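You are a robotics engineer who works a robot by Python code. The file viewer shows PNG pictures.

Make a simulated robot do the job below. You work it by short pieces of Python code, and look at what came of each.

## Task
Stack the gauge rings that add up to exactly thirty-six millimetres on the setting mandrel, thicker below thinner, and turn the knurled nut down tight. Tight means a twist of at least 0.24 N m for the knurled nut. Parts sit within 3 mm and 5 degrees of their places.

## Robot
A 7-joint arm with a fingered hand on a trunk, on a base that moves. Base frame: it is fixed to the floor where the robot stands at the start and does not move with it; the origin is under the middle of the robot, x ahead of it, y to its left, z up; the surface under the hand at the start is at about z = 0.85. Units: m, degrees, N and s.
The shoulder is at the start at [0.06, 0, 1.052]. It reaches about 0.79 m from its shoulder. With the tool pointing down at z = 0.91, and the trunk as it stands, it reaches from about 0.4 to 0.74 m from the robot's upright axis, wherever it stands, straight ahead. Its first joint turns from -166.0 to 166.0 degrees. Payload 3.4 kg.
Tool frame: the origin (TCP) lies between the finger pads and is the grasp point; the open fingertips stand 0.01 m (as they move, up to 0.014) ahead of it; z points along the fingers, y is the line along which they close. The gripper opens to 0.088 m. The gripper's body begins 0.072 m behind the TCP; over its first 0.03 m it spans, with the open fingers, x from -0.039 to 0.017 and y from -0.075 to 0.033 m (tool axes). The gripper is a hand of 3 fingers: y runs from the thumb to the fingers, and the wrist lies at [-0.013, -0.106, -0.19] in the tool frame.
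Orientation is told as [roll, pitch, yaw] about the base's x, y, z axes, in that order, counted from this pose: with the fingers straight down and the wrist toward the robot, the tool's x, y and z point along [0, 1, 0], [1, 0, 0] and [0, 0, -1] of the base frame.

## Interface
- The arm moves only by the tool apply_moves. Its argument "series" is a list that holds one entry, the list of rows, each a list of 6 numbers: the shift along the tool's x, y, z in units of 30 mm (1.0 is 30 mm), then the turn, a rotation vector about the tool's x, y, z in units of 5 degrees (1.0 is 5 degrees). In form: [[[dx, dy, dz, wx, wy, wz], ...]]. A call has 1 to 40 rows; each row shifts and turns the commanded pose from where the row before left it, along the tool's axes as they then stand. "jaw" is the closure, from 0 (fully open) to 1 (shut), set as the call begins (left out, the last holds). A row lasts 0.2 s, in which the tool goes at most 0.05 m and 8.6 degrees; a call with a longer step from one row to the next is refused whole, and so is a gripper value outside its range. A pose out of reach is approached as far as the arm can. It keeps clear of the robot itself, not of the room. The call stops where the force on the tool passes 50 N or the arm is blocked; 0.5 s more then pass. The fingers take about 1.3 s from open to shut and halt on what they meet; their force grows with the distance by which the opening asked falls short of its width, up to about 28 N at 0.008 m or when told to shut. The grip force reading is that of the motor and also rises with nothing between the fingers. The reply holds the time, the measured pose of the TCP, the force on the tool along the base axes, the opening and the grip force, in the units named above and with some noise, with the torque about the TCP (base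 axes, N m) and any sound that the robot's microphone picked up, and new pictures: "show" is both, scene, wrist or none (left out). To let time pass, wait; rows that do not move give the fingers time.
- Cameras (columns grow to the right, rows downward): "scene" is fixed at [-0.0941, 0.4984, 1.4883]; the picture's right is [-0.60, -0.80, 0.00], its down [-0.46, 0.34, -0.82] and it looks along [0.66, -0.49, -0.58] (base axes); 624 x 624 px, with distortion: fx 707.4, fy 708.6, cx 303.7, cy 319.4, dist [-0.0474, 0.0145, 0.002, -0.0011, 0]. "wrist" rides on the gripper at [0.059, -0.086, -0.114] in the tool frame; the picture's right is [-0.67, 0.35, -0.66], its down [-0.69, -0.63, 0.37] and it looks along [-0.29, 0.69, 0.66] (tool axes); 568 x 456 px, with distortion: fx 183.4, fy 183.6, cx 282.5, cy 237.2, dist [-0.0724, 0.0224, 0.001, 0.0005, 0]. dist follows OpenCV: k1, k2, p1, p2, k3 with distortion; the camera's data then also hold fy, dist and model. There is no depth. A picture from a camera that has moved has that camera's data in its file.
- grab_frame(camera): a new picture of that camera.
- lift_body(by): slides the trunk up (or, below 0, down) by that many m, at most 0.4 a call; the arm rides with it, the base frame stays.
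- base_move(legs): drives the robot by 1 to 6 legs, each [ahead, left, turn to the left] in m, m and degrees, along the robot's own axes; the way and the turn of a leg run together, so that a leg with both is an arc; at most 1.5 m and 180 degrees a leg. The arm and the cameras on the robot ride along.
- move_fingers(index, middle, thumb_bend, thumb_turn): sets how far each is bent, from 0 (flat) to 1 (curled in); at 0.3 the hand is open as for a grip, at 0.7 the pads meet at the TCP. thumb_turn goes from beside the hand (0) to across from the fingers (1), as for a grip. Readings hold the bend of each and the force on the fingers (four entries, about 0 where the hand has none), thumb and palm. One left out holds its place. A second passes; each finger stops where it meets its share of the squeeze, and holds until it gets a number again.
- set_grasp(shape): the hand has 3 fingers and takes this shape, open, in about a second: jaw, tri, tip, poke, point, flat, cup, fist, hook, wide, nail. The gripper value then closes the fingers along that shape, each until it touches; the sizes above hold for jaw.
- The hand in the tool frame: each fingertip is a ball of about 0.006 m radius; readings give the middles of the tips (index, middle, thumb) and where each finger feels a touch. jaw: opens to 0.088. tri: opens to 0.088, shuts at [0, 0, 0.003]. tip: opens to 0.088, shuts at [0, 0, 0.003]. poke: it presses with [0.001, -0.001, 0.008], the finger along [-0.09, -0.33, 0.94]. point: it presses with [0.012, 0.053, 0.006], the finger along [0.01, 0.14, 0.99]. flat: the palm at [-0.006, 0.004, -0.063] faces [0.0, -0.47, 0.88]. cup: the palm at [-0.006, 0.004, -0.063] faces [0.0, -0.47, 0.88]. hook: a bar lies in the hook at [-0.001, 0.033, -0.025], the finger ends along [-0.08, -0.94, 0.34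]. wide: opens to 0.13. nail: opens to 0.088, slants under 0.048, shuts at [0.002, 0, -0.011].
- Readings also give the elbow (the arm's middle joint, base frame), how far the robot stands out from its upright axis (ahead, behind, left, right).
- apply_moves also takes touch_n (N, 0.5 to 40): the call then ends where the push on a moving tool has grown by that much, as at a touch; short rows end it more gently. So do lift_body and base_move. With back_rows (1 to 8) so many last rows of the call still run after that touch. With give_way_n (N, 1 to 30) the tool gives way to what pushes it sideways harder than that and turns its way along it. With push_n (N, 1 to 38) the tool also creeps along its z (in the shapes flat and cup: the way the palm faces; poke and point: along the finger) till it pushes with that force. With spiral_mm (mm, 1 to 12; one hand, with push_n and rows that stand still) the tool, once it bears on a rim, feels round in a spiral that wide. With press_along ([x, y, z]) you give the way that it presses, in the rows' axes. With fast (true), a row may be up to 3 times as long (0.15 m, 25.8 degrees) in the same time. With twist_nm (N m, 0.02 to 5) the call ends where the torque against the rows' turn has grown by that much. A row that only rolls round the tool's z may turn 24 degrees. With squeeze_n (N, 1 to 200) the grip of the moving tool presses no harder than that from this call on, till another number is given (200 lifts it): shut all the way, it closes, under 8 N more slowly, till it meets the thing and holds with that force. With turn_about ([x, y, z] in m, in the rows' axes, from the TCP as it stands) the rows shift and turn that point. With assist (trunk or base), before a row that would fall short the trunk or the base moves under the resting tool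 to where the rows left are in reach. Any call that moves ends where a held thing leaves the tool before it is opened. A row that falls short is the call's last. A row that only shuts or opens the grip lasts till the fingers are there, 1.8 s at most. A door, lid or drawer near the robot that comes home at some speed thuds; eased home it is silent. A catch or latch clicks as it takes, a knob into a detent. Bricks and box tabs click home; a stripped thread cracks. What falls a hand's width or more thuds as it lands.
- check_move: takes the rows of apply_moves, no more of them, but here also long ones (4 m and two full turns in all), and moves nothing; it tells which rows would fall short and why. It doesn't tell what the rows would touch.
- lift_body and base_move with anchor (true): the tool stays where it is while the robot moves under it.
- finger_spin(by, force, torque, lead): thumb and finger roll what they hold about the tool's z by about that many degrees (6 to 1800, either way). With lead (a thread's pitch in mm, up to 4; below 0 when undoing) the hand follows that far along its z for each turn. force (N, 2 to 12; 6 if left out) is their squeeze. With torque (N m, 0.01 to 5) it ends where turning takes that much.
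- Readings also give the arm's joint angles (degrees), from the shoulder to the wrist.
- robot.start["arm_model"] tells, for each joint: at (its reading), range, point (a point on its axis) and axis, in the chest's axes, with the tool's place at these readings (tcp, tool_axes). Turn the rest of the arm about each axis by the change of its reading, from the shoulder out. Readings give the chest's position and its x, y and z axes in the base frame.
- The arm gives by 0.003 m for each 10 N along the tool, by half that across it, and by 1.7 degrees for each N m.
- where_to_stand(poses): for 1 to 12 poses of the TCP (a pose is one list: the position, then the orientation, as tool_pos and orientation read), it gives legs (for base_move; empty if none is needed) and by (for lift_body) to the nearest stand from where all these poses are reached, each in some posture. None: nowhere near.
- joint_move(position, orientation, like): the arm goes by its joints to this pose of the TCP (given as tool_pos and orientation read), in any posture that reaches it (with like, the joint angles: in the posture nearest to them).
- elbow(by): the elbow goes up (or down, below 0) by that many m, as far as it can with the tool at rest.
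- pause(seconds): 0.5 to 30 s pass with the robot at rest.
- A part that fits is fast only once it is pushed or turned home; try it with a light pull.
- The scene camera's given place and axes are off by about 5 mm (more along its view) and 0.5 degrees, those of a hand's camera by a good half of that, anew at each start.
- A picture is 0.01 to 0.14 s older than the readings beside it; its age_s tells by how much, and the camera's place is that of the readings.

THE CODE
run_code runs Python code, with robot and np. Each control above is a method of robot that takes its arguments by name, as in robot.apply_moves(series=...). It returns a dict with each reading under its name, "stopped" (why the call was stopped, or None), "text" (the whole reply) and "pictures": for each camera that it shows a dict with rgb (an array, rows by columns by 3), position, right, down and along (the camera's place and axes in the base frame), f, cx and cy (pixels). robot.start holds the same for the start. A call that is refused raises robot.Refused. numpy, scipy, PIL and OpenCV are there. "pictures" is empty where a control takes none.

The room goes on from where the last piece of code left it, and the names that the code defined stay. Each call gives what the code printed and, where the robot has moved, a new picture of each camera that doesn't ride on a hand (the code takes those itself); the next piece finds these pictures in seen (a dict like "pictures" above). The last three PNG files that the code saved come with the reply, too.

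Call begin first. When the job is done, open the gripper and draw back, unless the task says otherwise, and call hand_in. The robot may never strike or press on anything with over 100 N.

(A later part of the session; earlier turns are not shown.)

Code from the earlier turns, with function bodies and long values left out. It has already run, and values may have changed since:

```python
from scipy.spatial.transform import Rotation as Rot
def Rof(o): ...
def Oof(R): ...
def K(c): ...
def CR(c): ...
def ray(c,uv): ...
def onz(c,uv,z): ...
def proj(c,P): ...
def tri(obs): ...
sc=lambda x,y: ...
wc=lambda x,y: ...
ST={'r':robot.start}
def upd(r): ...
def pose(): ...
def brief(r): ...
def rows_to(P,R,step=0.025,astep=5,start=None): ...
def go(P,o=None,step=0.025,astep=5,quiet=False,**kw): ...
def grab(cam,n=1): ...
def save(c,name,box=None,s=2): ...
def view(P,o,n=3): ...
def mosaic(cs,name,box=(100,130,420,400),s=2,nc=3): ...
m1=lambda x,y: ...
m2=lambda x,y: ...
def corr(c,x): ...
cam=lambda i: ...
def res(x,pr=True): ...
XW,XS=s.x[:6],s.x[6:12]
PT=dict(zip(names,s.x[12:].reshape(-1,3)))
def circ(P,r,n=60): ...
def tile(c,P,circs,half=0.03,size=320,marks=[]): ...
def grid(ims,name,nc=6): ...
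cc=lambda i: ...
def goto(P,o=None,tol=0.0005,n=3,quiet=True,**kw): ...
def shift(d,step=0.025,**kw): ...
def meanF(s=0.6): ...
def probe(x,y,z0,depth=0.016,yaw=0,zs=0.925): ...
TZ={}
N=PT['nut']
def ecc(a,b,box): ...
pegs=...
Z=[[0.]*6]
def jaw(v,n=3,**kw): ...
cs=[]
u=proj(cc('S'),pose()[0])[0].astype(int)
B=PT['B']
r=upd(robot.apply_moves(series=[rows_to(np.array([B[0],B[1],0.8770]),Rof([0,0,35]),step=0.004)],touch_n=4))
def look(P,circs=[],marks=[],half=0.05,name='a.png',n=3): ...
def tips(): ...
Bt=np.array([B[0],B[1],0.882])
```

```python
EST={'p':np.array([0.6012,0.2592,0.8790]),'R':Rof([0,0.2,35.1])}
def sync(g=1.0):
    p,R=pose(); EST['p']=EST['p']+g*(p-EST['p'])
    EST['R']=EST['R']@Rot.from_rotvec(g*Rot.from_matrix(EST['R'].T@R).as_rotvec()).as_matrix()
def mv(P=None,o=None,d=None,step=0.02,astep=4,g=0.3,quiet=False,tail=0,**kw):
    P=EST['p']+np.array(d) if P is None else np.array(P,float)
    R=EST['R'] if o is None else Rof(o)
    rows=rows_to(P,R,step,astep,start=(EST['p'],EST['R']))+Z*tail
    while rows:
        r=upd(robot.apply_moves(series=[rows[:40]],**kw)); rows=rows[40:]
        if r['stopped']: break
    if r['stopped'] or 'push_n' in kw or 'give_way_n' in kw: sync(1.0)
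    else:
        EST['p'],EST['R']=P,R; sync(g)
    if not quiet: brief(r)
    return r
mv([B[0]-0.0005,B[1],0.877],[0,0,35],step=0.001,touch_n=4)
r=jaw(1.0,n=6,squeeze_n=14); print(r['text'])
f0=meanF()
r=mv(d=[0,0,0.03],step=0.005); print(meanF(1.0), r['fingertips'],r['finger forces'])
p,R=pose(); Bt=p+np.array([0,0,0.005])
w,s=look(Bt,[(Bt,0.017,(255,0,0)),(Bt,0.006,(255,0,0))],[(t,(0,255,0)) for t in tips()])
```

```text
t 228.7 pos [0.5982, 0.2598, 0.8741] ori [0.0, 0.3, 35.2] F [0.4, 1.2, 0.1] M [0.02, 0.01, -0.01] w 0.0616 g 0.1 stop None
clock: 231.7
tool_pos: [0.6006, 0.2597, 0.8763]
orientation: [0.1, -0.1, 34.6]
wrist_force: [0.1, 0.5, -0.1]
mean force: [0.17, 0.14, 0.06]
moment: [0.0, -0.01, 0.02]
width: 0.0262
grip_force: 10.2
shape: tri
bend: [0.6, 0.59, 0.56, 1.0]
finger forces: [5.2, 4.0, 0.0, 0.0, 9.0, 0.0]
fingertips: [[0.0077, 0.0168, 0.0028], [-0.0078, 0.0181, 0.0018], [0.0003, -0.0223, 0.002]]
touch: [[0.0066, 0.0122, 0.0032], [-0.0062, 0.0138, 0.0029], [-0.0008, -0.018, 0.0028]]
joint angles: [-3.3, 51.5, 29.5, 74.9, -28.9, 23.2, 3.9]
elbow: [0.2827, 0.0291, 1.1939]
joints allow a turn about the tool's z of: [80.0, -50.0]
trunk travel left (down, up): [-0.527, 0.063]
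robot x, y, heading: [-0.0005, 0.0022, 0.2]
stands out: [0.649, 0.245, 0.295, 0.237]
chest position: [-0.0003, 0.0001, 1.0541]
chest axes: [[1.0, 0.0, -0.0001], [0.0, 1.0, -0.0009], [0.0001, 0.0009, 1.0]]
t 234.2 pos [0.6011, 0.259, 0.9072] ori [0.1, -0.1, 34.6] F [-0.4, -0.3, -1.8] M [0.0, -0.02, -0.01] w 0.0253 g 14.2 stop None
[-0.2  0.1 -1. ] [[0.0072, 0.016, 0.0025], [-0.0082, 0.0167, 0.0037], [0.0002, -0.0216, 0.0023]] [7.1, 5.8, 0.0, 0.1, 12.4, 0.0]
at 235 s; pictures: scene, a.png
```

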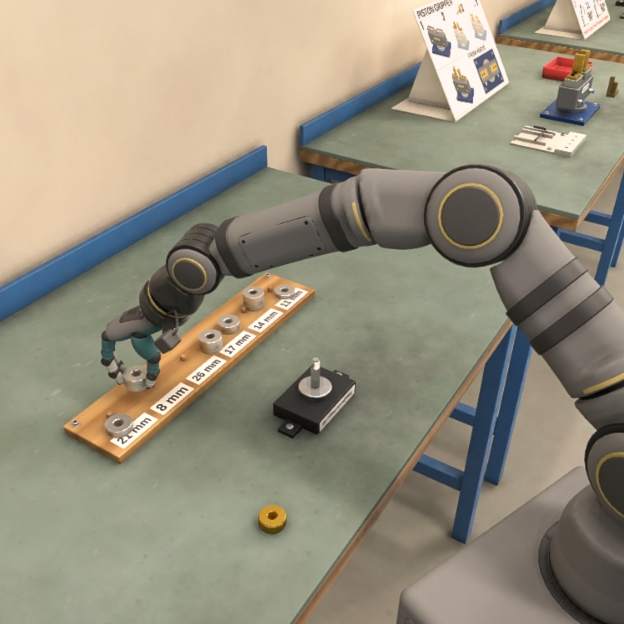

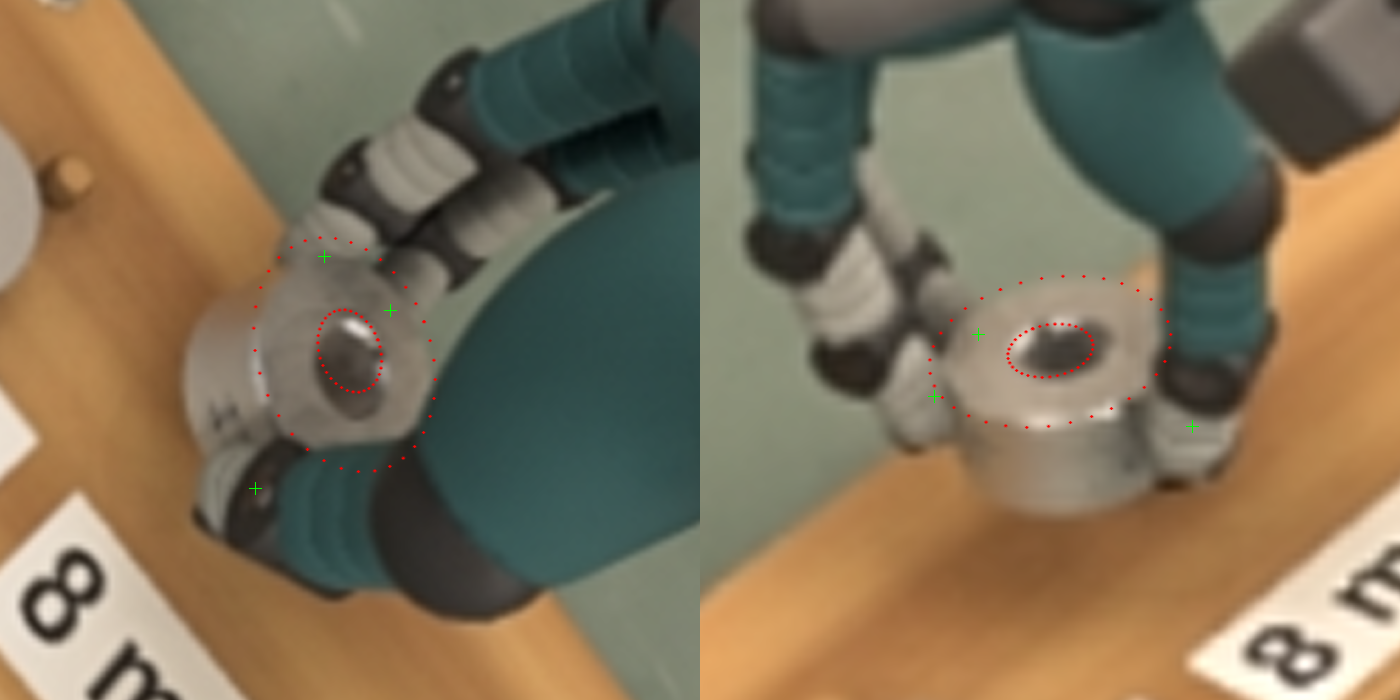

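```python
M=np.array([0.4728,0.0641,0.9285])
off=np.array([0,-0.0022,0.0])
mv(d=[0,0,0.055])
o=[0,0,20]
T=M-Rof(o)@off; T[2]=0.96
mv(T,o)
T[2]=0.946
mv(T,o,step=0.003,touch_n=3)
def ringlook(off,h,zb,half=0.04,name='a.png'):
    # zb: tool z of the ring's underside
    p,R=EST['p'],EST['R']; Pb=p+R@np.array([off[0],off[1],zb]); Pt=p+R@np.array([off[0],off[1],zb-h])
    print('ring bottom centre',np.round(Pb,4))
    return look((Pb+M)/2,[(Pt,0.0165,(255,0,0)),(Pt,0.006,(255,0,0)),(Pb,0.0165,(0,0,255)),(M,0.004,(0,255,0)),([M[0],M[1],0.883],0.022,(0,255,0)),([M[0],M[1],0.883],0.006,(0,255,0))],half=half,name=name)
w,s=ringlook(off,0.017,0.0115,half=0.055)
```

```text
t 236.3 pos [0.5981, 0.2597, 0.9622] ori [0.1, -0.1, 34.6] F [-0.5, -1.0, -1.4] M [0.04, -0.01, 0.03] w 0.0253 g 13.5 stop None
t 239.2 pos [0.4734, 0.0642, 0.9612] ori [-0.2, 0.0, 20.2] F [-0.6, -0.7, -0.8] M [0.01, -0.03, 0.0] w 0.0249 g 13.8 stop None
t 240.7 pos [0.4742, 0.0646, 0.9463] ori [-0.2, 0.1, 20.2] F [-0.7, -0.6, -1.2] M [-0.02, 0.0, -0.01] w 0.0249 g 13.8 stop None
ring bottom centre [0.4726 0.064  0.9346]
at 241 s; pictures: scene, a.png
```

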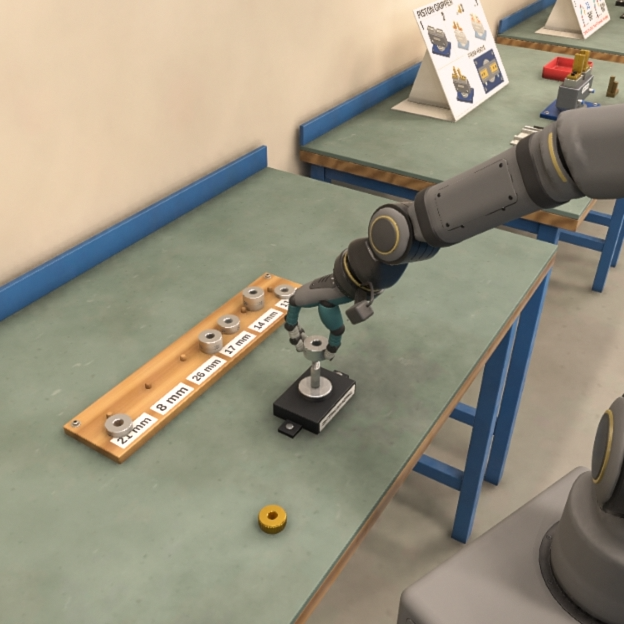

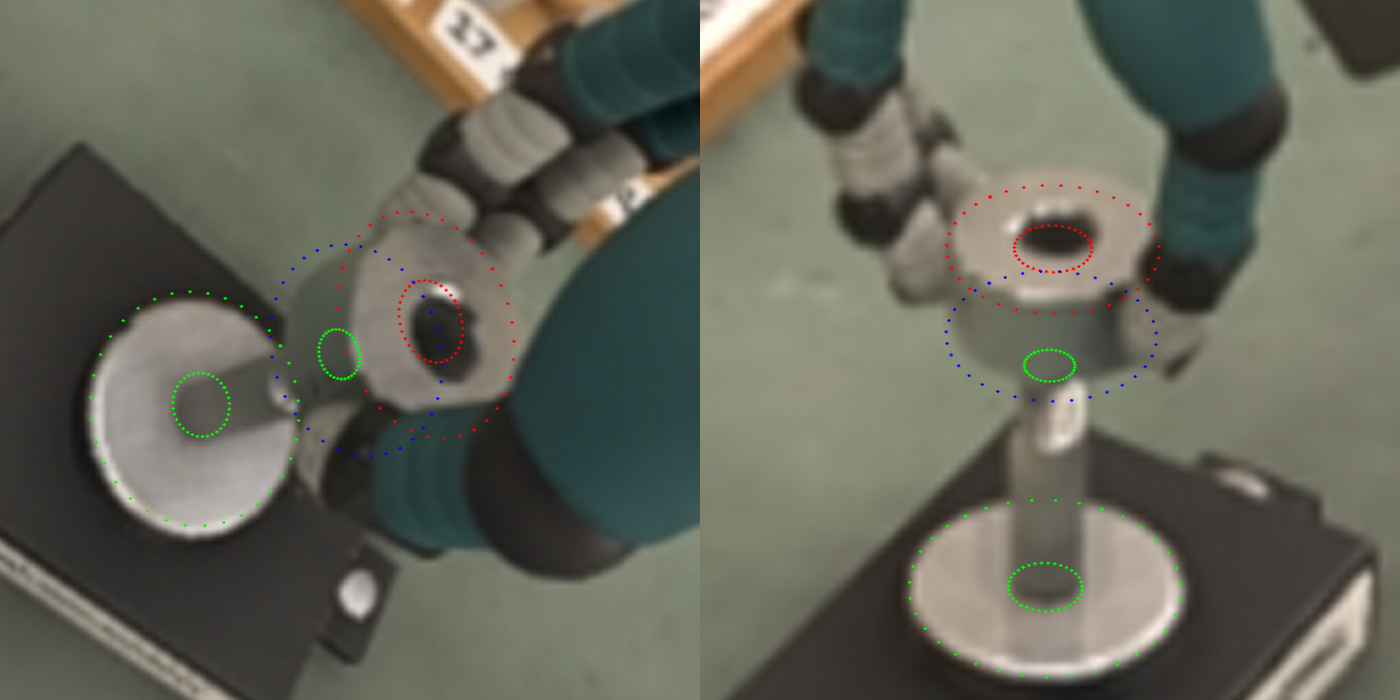

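```python
def solve_off(P,Pc,half,views,size=700):
    A=[];b=[]
    for c,duv in views:
        d=np.dot(np.array(Pc)-c['position'],c['along']); s=size/(2*half*c['f']/d)
        J=np.array([(proj(c,P+0.001*e)[0]-proj(c,P)[0])*s for e in np.eye(3)]).T
        A.append(J);b+=list(duv)
    A=np.vstack(A);x=np.linalg.lstsq(A,np.array(b,float),rcond=None)[0]
    print('shift mm',np.round(x,2),'resid px',np.round(A@x-b,1)); return x/1000
Pt=EST['p']+EST['R']@np.array([0,-0.0022,0.0115-0.017])
x=solve_off(Pt,Pt-[0,0,0.02],0.055,[(w,(13,6)),(s,(3,-13))])
```

```text
shift mm [ 1.3  -1.75  0.66] resid px [ 1.3 -1.2  1.1  1.5]
at 241 s; pictures: none, as the robot has not moved
```

```python
mv(d=[-0.001,0.0015,0])
print(meanF())
r=mv(d=[0,0,-0.016],step=0.001,touch_n=3); print(meanF())
w,s=ringlook(off,0.017,0.0105,half=0.055)
```

```text
t 241.5 pos [0.4746, 0.0663, 0.9462] ori [-0.2, 0.1, 20.2] F [0.2, -1.0, -1.9] M [0.0, 0.02, -0.02] w 0.0249 g 14.0 stop None
[ 1.2  0.2 -1.5]
t 246.1 pos [0.4742, 0.0665, 0.9307] ori [-0.2, 0.1, 20.1] F [-0.1, 1.0, -0.7] M [0.01, -0.01, 0.03] w 0.0249 g 13.9 stop None
[-0.6  0.2 -1.2]
ring bottom centre [0.472  0.0656 0.9198]
at 247 s; pictures: scene, a.png
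```

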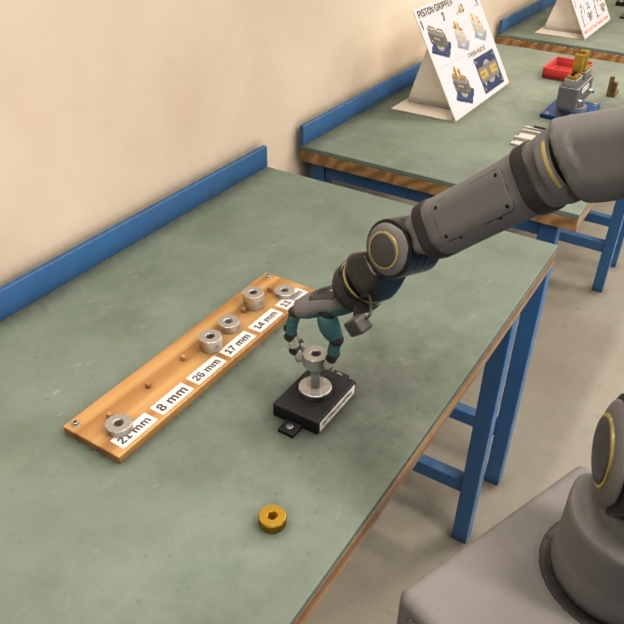

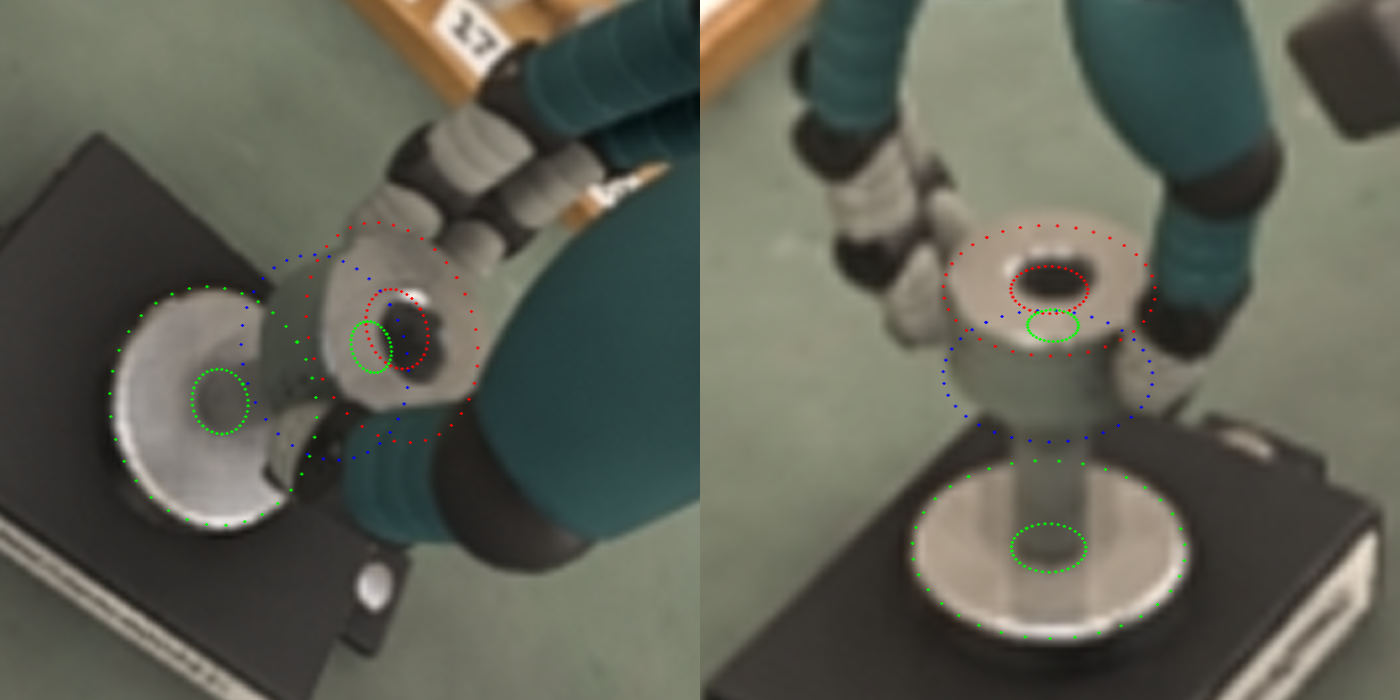

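```python
r=mv(d=[0,0,-0.040],step=0.001,touch_n=4); print(meanF(1.0))
print(ST['r']['fingertips'],ST['r']['finger forces'])
w,s=ringlook(off,0.017,0.0095,half=0.055)
```

```text
t 255.5 pos [0.474, 0.0662, 0.893] ori [-0.1, 0.1, 19.7] F [0.8, -1.9, 0.3] M [-0.01, 0.0, 0.0] w 0.0252 g 13.5 stop stopped in row 40: the force on the tool changed by as much as was asked; the commanded pose now lies on the row's line, as far along as the tool got
[0.2 0.4 0.5]
[[0.0071, 0.0153, 0.0027], [-0.0078, 0.016, 0.0019], [-0.0003, -0.0219, 0.0032]] [7.3, 6.4, 0.0, 0.0, 13.3, 0.0]
ring bottom centre [0.4719 0.0654 0.8835]
at 257 s; pictures: scene, a.png
```

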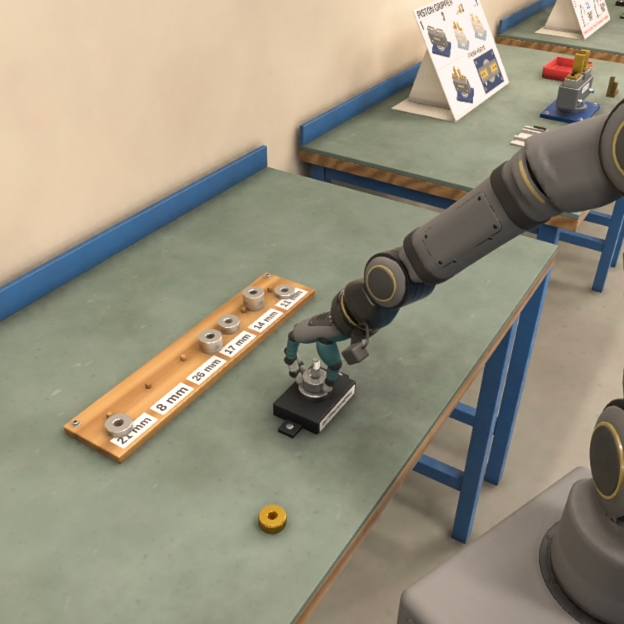

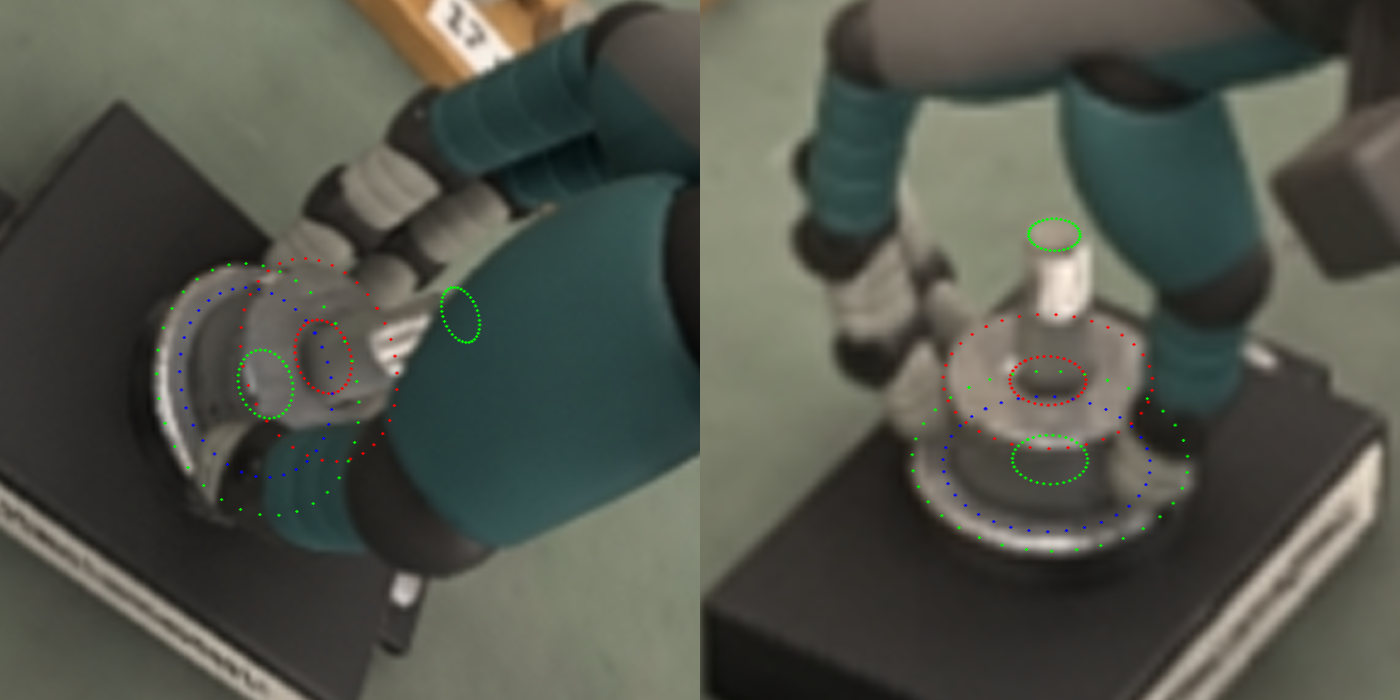

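```python
r=jaw(0.38,n=5); brief(r)
mv(d=[0,0,0.07],step=0.008)
s=corr(grab('scene',3),XS); w=corr(grab('wrist',3),XW)
cs=[([M[0],M[1],0.900],0.016,(255,0,0)),([M[0],M[1],0.883],0.022,(0,255,0))]
grid([tile(c,[M[0],M[1],0.9],cs,0.04,600) for c in (w,s)],'b.png',2)
A=PT['A']
print(robot.check_move(series=[rows_to(np.array([A[0],A[1],0.875]),Rof([0,0,65]),step=0.05)])['text'])
mv([A[0],A[1],0.95],[0,0,65])
mv([A[0],A[1],0.90],[0,0,65],step=0.008)
At=np.array([A[0],A[1],0.876])
w,s=look(At,[(At,0.016,(255,0,0)),(At,0.006,(255,0,0))],[(t,(0,255,0)) for t in tips()])
```

```text
t 258.7 pos [0.4742, 0.0664, 0.8925] ori [-0.1, 0.1, 19.7] F [-0.3, -0.5, 0.0] M [-0.02, 0.01, 0.02] w 0.056 g 0.1 stop None
t 261.0 pos [0.4716, 0.066, 0.9612] ori [-0.1, 0.1, 19.7] F [0.7, 0.1, 0.5] M [-0.01, 0.05, -0.02] w 0.056 g 0.1 stop None
every row is in reach
fingertips at the last pose, as now bent (base frame): [[0.575, 0.336, 0.873], [0.589, 0.33, 0.874], [0.553, 0.273, 0.874]]
t 264.1 pos [0.5648, 0.3023, 0.9502] ori [0.0, 0.2, 65.1] F [0.3, 0.2, 0.3] M [0.0, 0.0, -0.03] w 0.056 g 0.1 stop None
t 265.9 pos [0.5663, 0.3026, 0.8983] ori [0.0, -0.1, 65.0] F [-0.7, 1.0, -1.1] M [0.03, -0.01, 0.02] w 0.056 g 0.1 stop None
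at 266 s; pictures: scene, b.png, a.png
```

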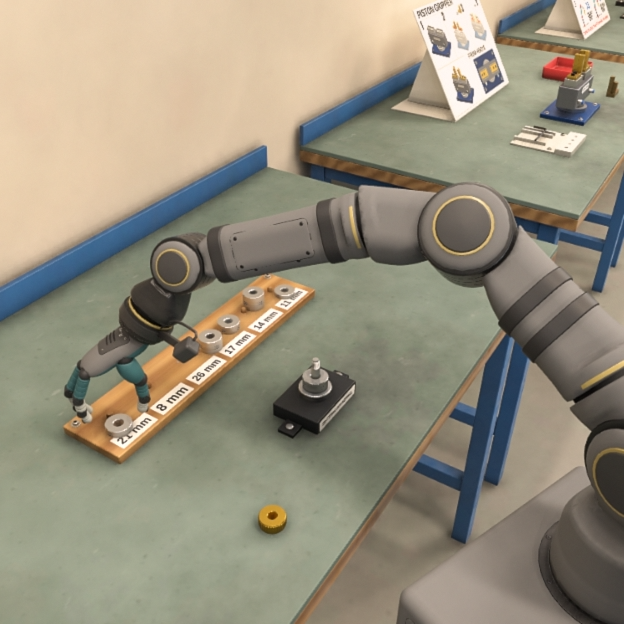

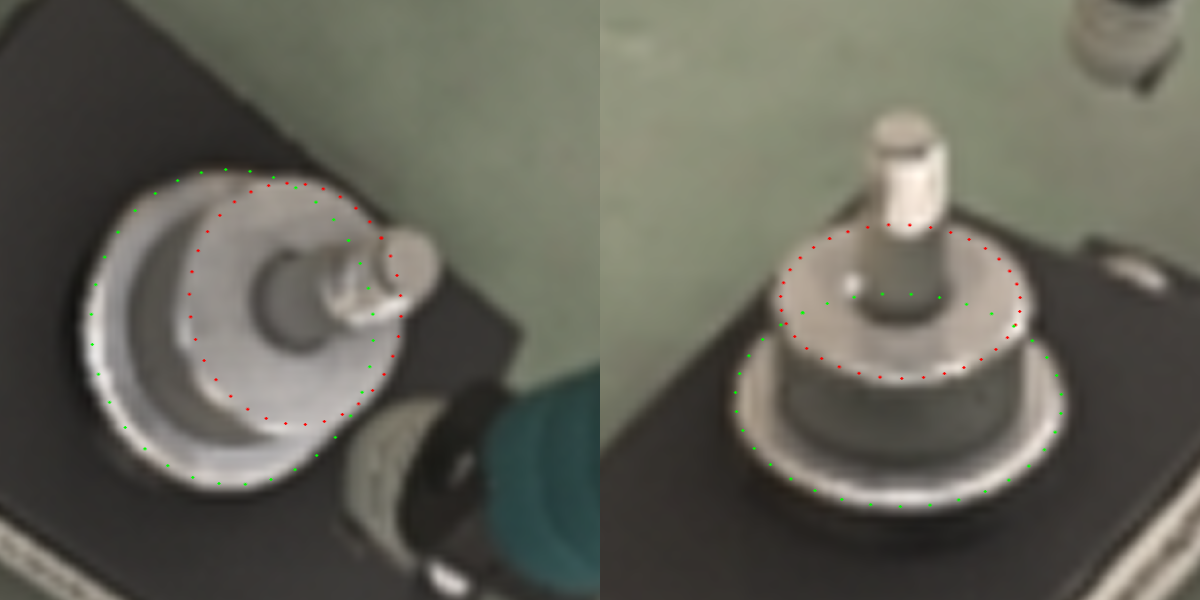

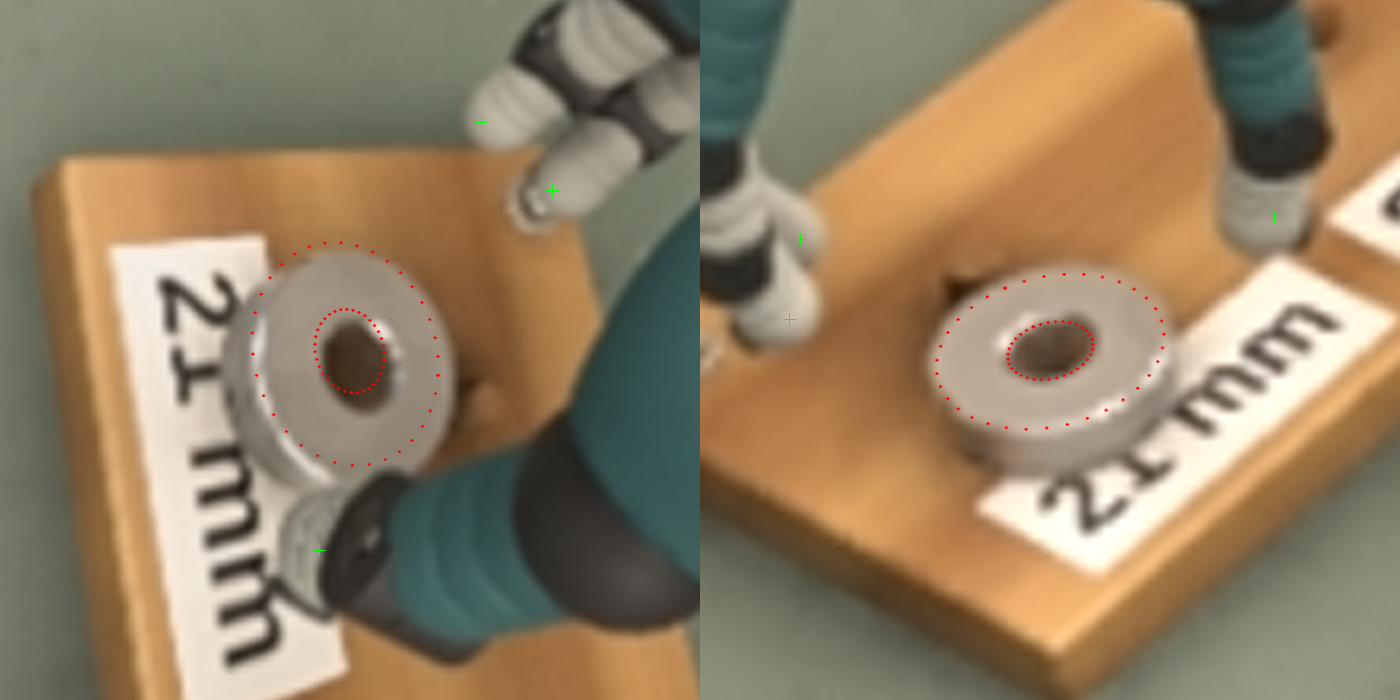

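```python
G=np.array([A[0],A[1],0])+Rof([0,0,65])@np.array([0,0.001,0])
mv([G[0],G[1],0.882],[0,0,65],step=0.004,touch_n=3)
r=mv(d=[0,0,-0.012],step=0.0008,touch_n=2); print(meanF(1.0))
w,s=look(At,[(At,0.016,(255,0,0)),(At,0.006,(255,0,0))],[(t,(0,255,0)) for t in tips()])
```

```text
t 267.3 pos [0.565, 0.3043, 0.8822] ori [-0.1, -0.1, 65.1] F [-0.6, -0.2, -0.1] M [-0.01, 0.01, 0.01] w 0.056 g 0.1 stop None
t 271.0 pos [0.5662, 0.3039, 0.8733] ori [-0.1, 0.0, 65.1] F [0.0, 0.0, 0.5] M [0.01, 0.01, 0.0] w 0.0559 g 0.0 stop stopped in row 16: the force on the tool changed by as much as was asked; the commanded pose now lies on the row's line, as far along as the tool got
[ 0.8 -0.3  0.5]
at 272 s; pictures: scene, a.png
```

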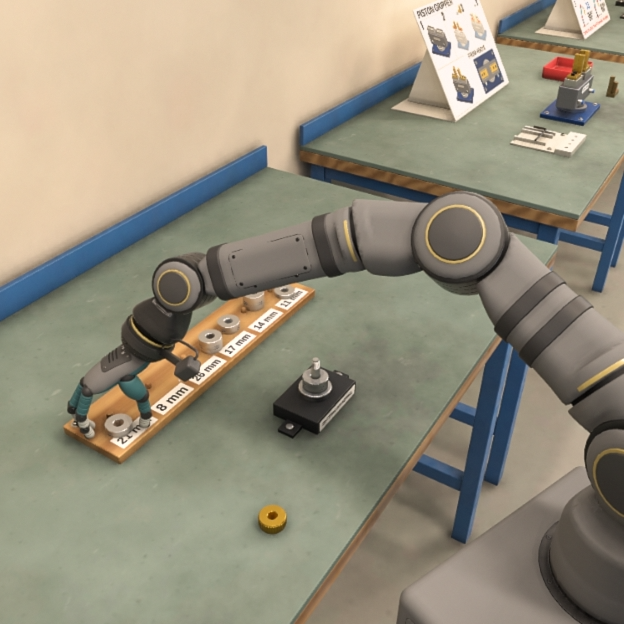

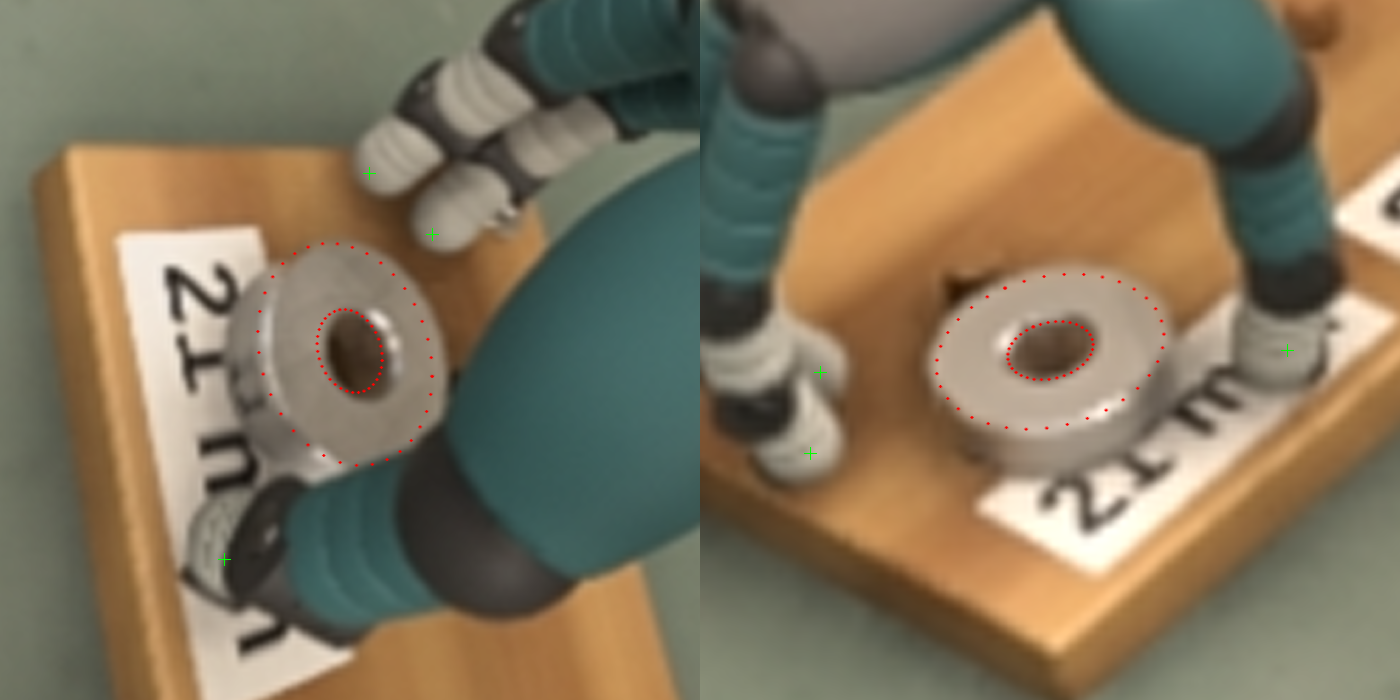

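```python
mv(d=[0,0,0.0006])
r=jaw(1.0,n=8,squeeze_n=14); brief(r); print(r['fingertips'],r.get('touch'),r['finger forces'])
r=mv(d=[0,0,0.03],step=0.005); print(meanF(1.0), r['fingertips'],r.get('touch'),r['finger forces'])
Pt=EST['p']+EST['R']@np.array([0,-0.0022,0.009-0.011])
w,s=look(Pt,[(Pt,0.017,(255,0,0)),(Pt,0.006,(255,0,0))],[(t,(0,255,0)) for t in tips()])
```

```text
t 272.2 pos [0.5662, 0.304, 0.8734] ori [-0.1, 0.0, 65.1] F [0.0, 0.4, 0.2] M [-0.01, 0.0, -0.05] w 0.0559 g 0.1 stop None
t 274.8 pos [0.5662, 0.304, 0.8735] ori [-0.1, 0.0, 65.1] F [0.4, -0.3, 0.4] M [-0.03, -0.03, 0.02] w 0.024 g 10.8 stop None
[[0.0084, 0.0163, 0.0044], [-0.0082, 0.0182, 0.0028], [-0.0007, -0.0218, 0.0036]] [[0.0067, 0.0135, 0.004], [-0.0056, 0.0151, 0.0023], [0.0007, -0.0193, 0.0035]] [4.9, 6.1, 0.1, 0.0, 11.4, 0.0]
t 276.9 pos [0.5667, 0.3057, 0.904] ori [-0.1, 0.0, 65.1] F [0.1, 0.5, -0.6] M [-0.01, 0.02, 0.0] w 0.0233 g 14.0 stop None
[0.2 0.4 0.1] [[0.0073, 0.0164, 0.0032], [-0.0082, 0.0182, 0.0028], [0.0007, -0.0225, 0.0031]] [[0.0049, 0.0124, 0.0028], [-0.0066, 0.0149, 0.0036], [0.001, -0.0176, 0.0025]] [7.1, 8.2, 0.0, 0.0, 14.0, 0.0]
at 278 s; pictures: scene, a.png
```

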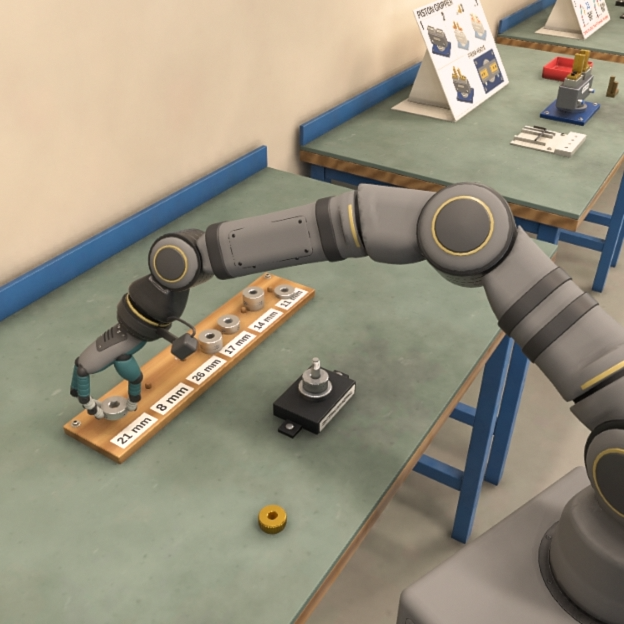

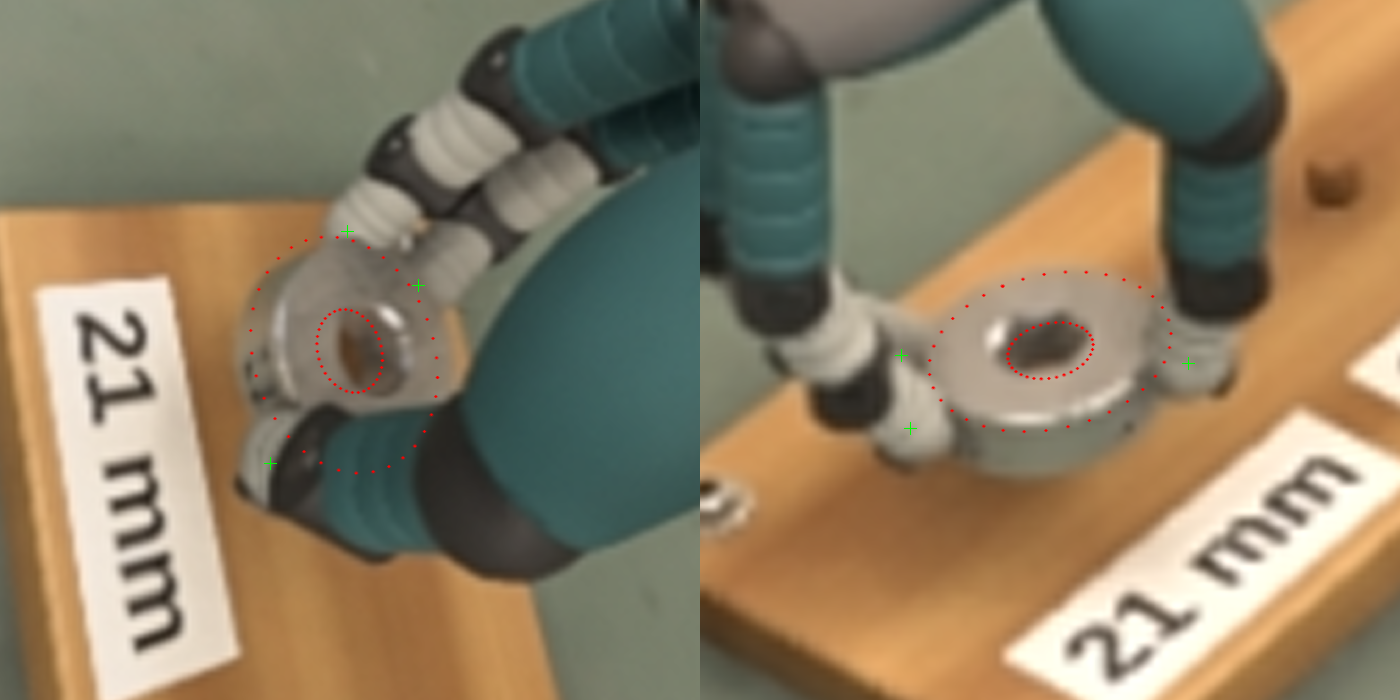

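```python
mv(d=[0,0,0.055])
TM=np.array([0.4738,0.0662])
mv([*TM,0.958],[0,0,20])
mv([*TM,0.942],[0,0,20],step=0.003,touch_n=3)
offA=np.array([-0.0008,-0.0025,0])
w,s=ringlook(offA,0.011,0.008,half=0.055)
```

```text
t 279.0 pos [0.5661, 0.3046, 0.9596] ori [-0.1, 0.0, 65.1] F [-0.5, -0.7, -1.0] M [-0.03, -0.01, -0.01] w 0.0241 g 14.0 stop None
t 282.1 pos [0.4753, 0.0658, 0.9576] ori [0.4, 0.0, 19.8] F [-1.2, 0.1, -0.6] M [0.0, 0.01, -0.02] w 0.024 g 13.5 stop None
t 283.7 pos [0.474, 0.0664, 0.9428] ori [0.3, 0.0, 19.9] F [0.1, -0.1, -0.5] M [0.02, 0.0, -0.01] w 0.024 g 14.1 stop None
ring bottom centre [0.4718 0.0647 0.9342]
at 284 s; pictures: scene, a.png
```

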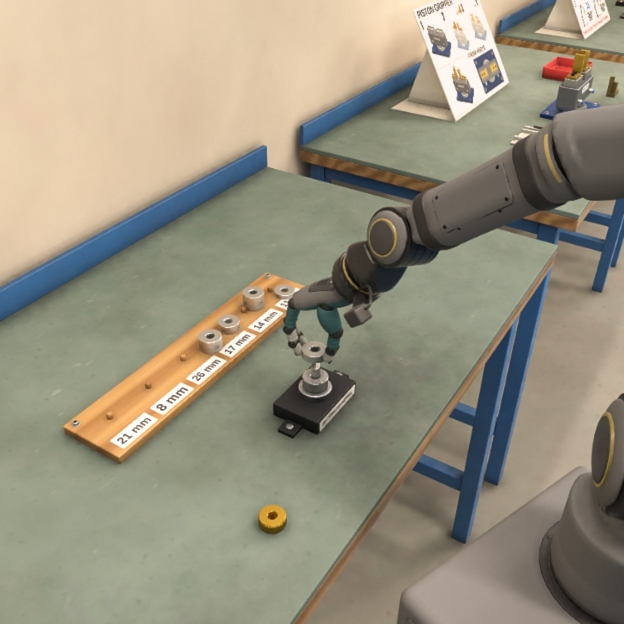

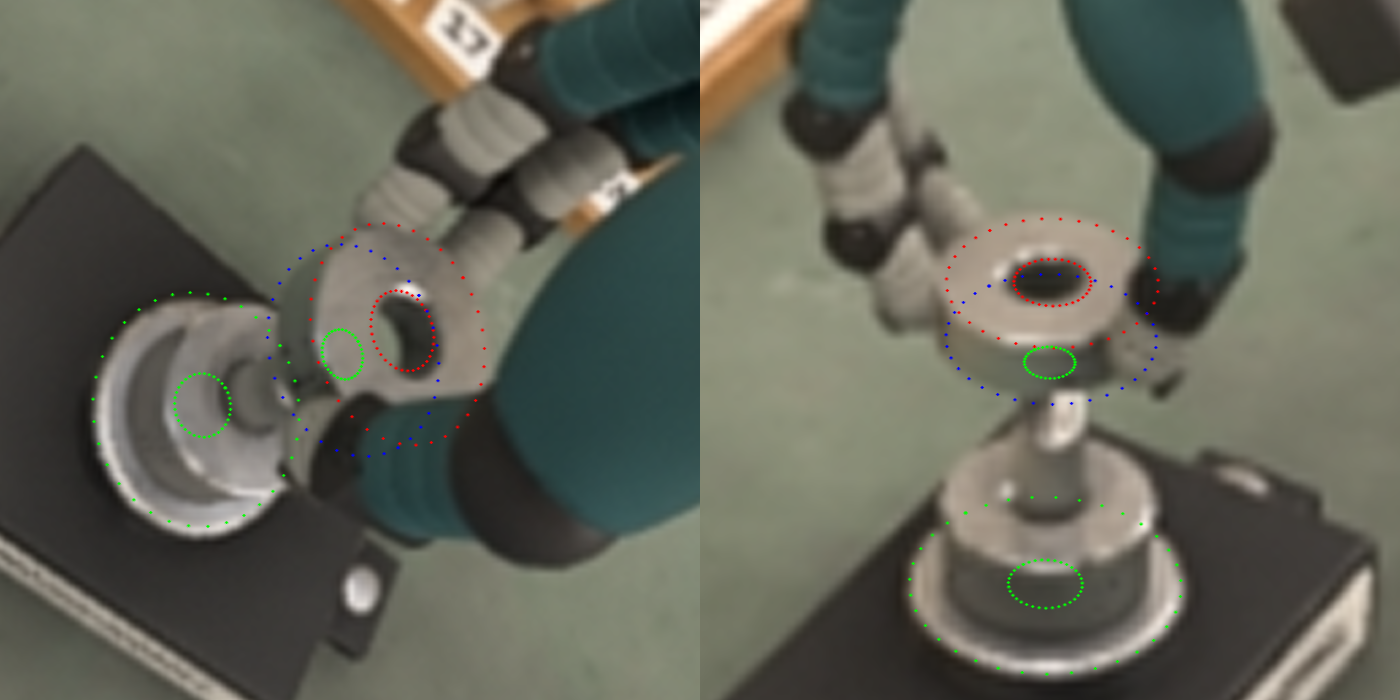

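```python
Pt=EST['p']+EST['R']@np.array([offA[0],offA[1],0.008-0.011])
x=solve_off(Pt,Pt-[0,0,0.015],0.055,[(w,(3,-7)),(s,(-9,-3))])
e=(Pt+x-M)[:2]; print(e)
mv(d=[-e[0]*0.8,-e[1]*0.8,0])
r=mv(d=[0,0,-0.037],step=0.001,touch_n=3.5); print(meanF(1.0))
w,s=ringlook(offA,0.011,0.008,half=0.055)
```

```text
shift mm [ 1.67  0.41 -0.38] resid px [ 0.5 -0.5  0.5  0.6]
[0.00065456 0.0009583 ]
t 284.4 pos [0.4737, 0.0661, 0.9411] ori [0.3, 0.1, 19.8] F [-0.3, -0.1, -0.2] M [0.0, 0.02, -0.03] w 0.024 g 14.7 stop None
t 292.2 pos [0.4736, 0.0659, 0.9088] ori [0.3, 0.1, 19.8] F [1.2, 0.9, -0.7] M [-0.02, -0.04, -0.07] w 0.0239 g 14.2 stop stopped in row 37: the force on the tool changed by as much as was asked; the commanded pose now lies on the row's line, as far along as the tool got
[ 0.4 -0.6 -0.4]
ring bottom centre [0.4715 0.0643 0.9008]
at 293 s; pictures: scene, a.png
```

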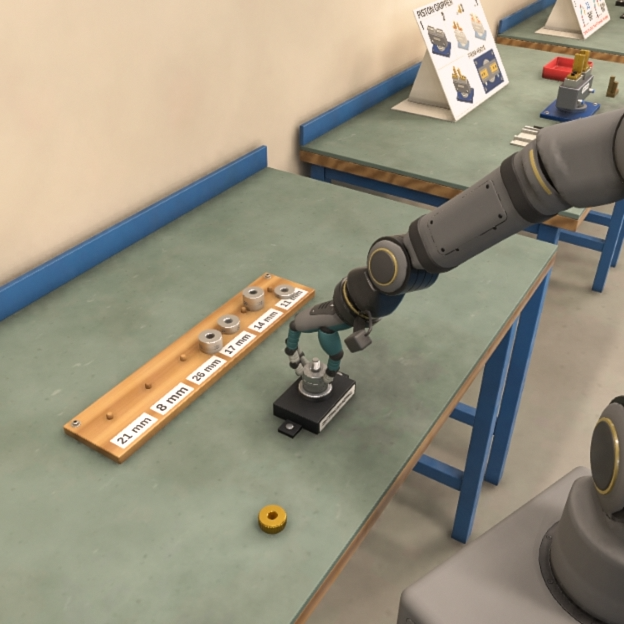

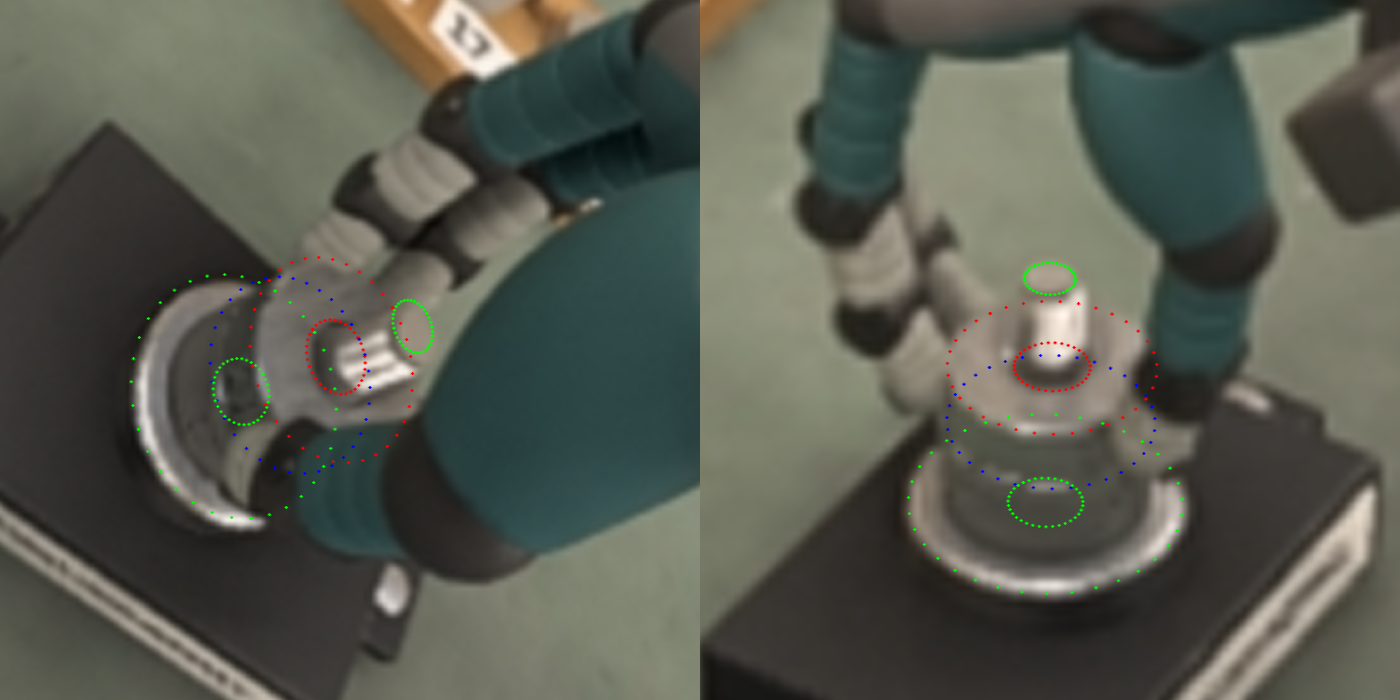

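```python
r=jaw(0.38,n=5); brief(r)
mv(d=[0,0,0.055],step=0.008)
s=corr(grab('scene',3),XS); w=corr(grab('wrist',3),XW)
cs=[([M[0],M[1],0.911],0.0165,(255,0,0)),([M[0],M[1],0.883],0.022,(0,255,0))]
grid([tile(c,[M[0],M[1],0.9],cs,0.04,600) for c in (w,s)],'b.png',2)
F=PT['F']; oF=[0,0,-28]
print(robot.check_move(series=[rows_to(np.array([F[0],F[1],0.872]),Rof(oF),step=0.05)])['text'])
mv([F[0],F[1],0.95],oF)
mv([F[0],F[1],0.895],oF,step=0.008,touch_n=4)
Ft=np.array([F[0],F[1],0.873])
w,s=look(Ft,[(Ft,0.017,(255,0,0)),(Ft,0.006,(255,0,0))],[(t,(0,255,0)) for t in tips()],half=0.06)
```

```text
t 295.4 pos [0.4736, 0.0659, 0.9089] ori [0.3, 0.1, 19.9] F [-0.2, 0.2, -1.2] M [-0.02, 0.01, 0.0] w 0.0563 g 0.0 stop None
t 298.0 pos [0.4748, 0.0649, 0.9632] ori [0.3, 0.1, 19.9] F [0.5, -1.0, 0.1] M [-0.02, 0.0, 0.0] w 0.0563 g 0.0 stop None
every row is in reach
fingertips at the last pose, as now bent (base frame): [[0.733, -0.053, 0.869], [0.726, -0.065, 0.869], [0.67, -0.028, 0.87]]
t 301.3 pos [0.7013, -0.0435, 0.9492] ori [0.0, 0.0, -27.8] F [-0.3, 0.6, 0.2] M [0.03, -0.01, 0.01] w 0.0564 g 0.0 stop None
t 303.9 pos [0.7011, -0.0469, 0.8962] ori [0.0, -0.1, -27.8] F [0.1, 0.2, -0.9] M [-0.03, -0.01, -0.01] w 0.0564 g 0.1 stop None
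at 304 s; pictures: scene, b.png, a.png
```

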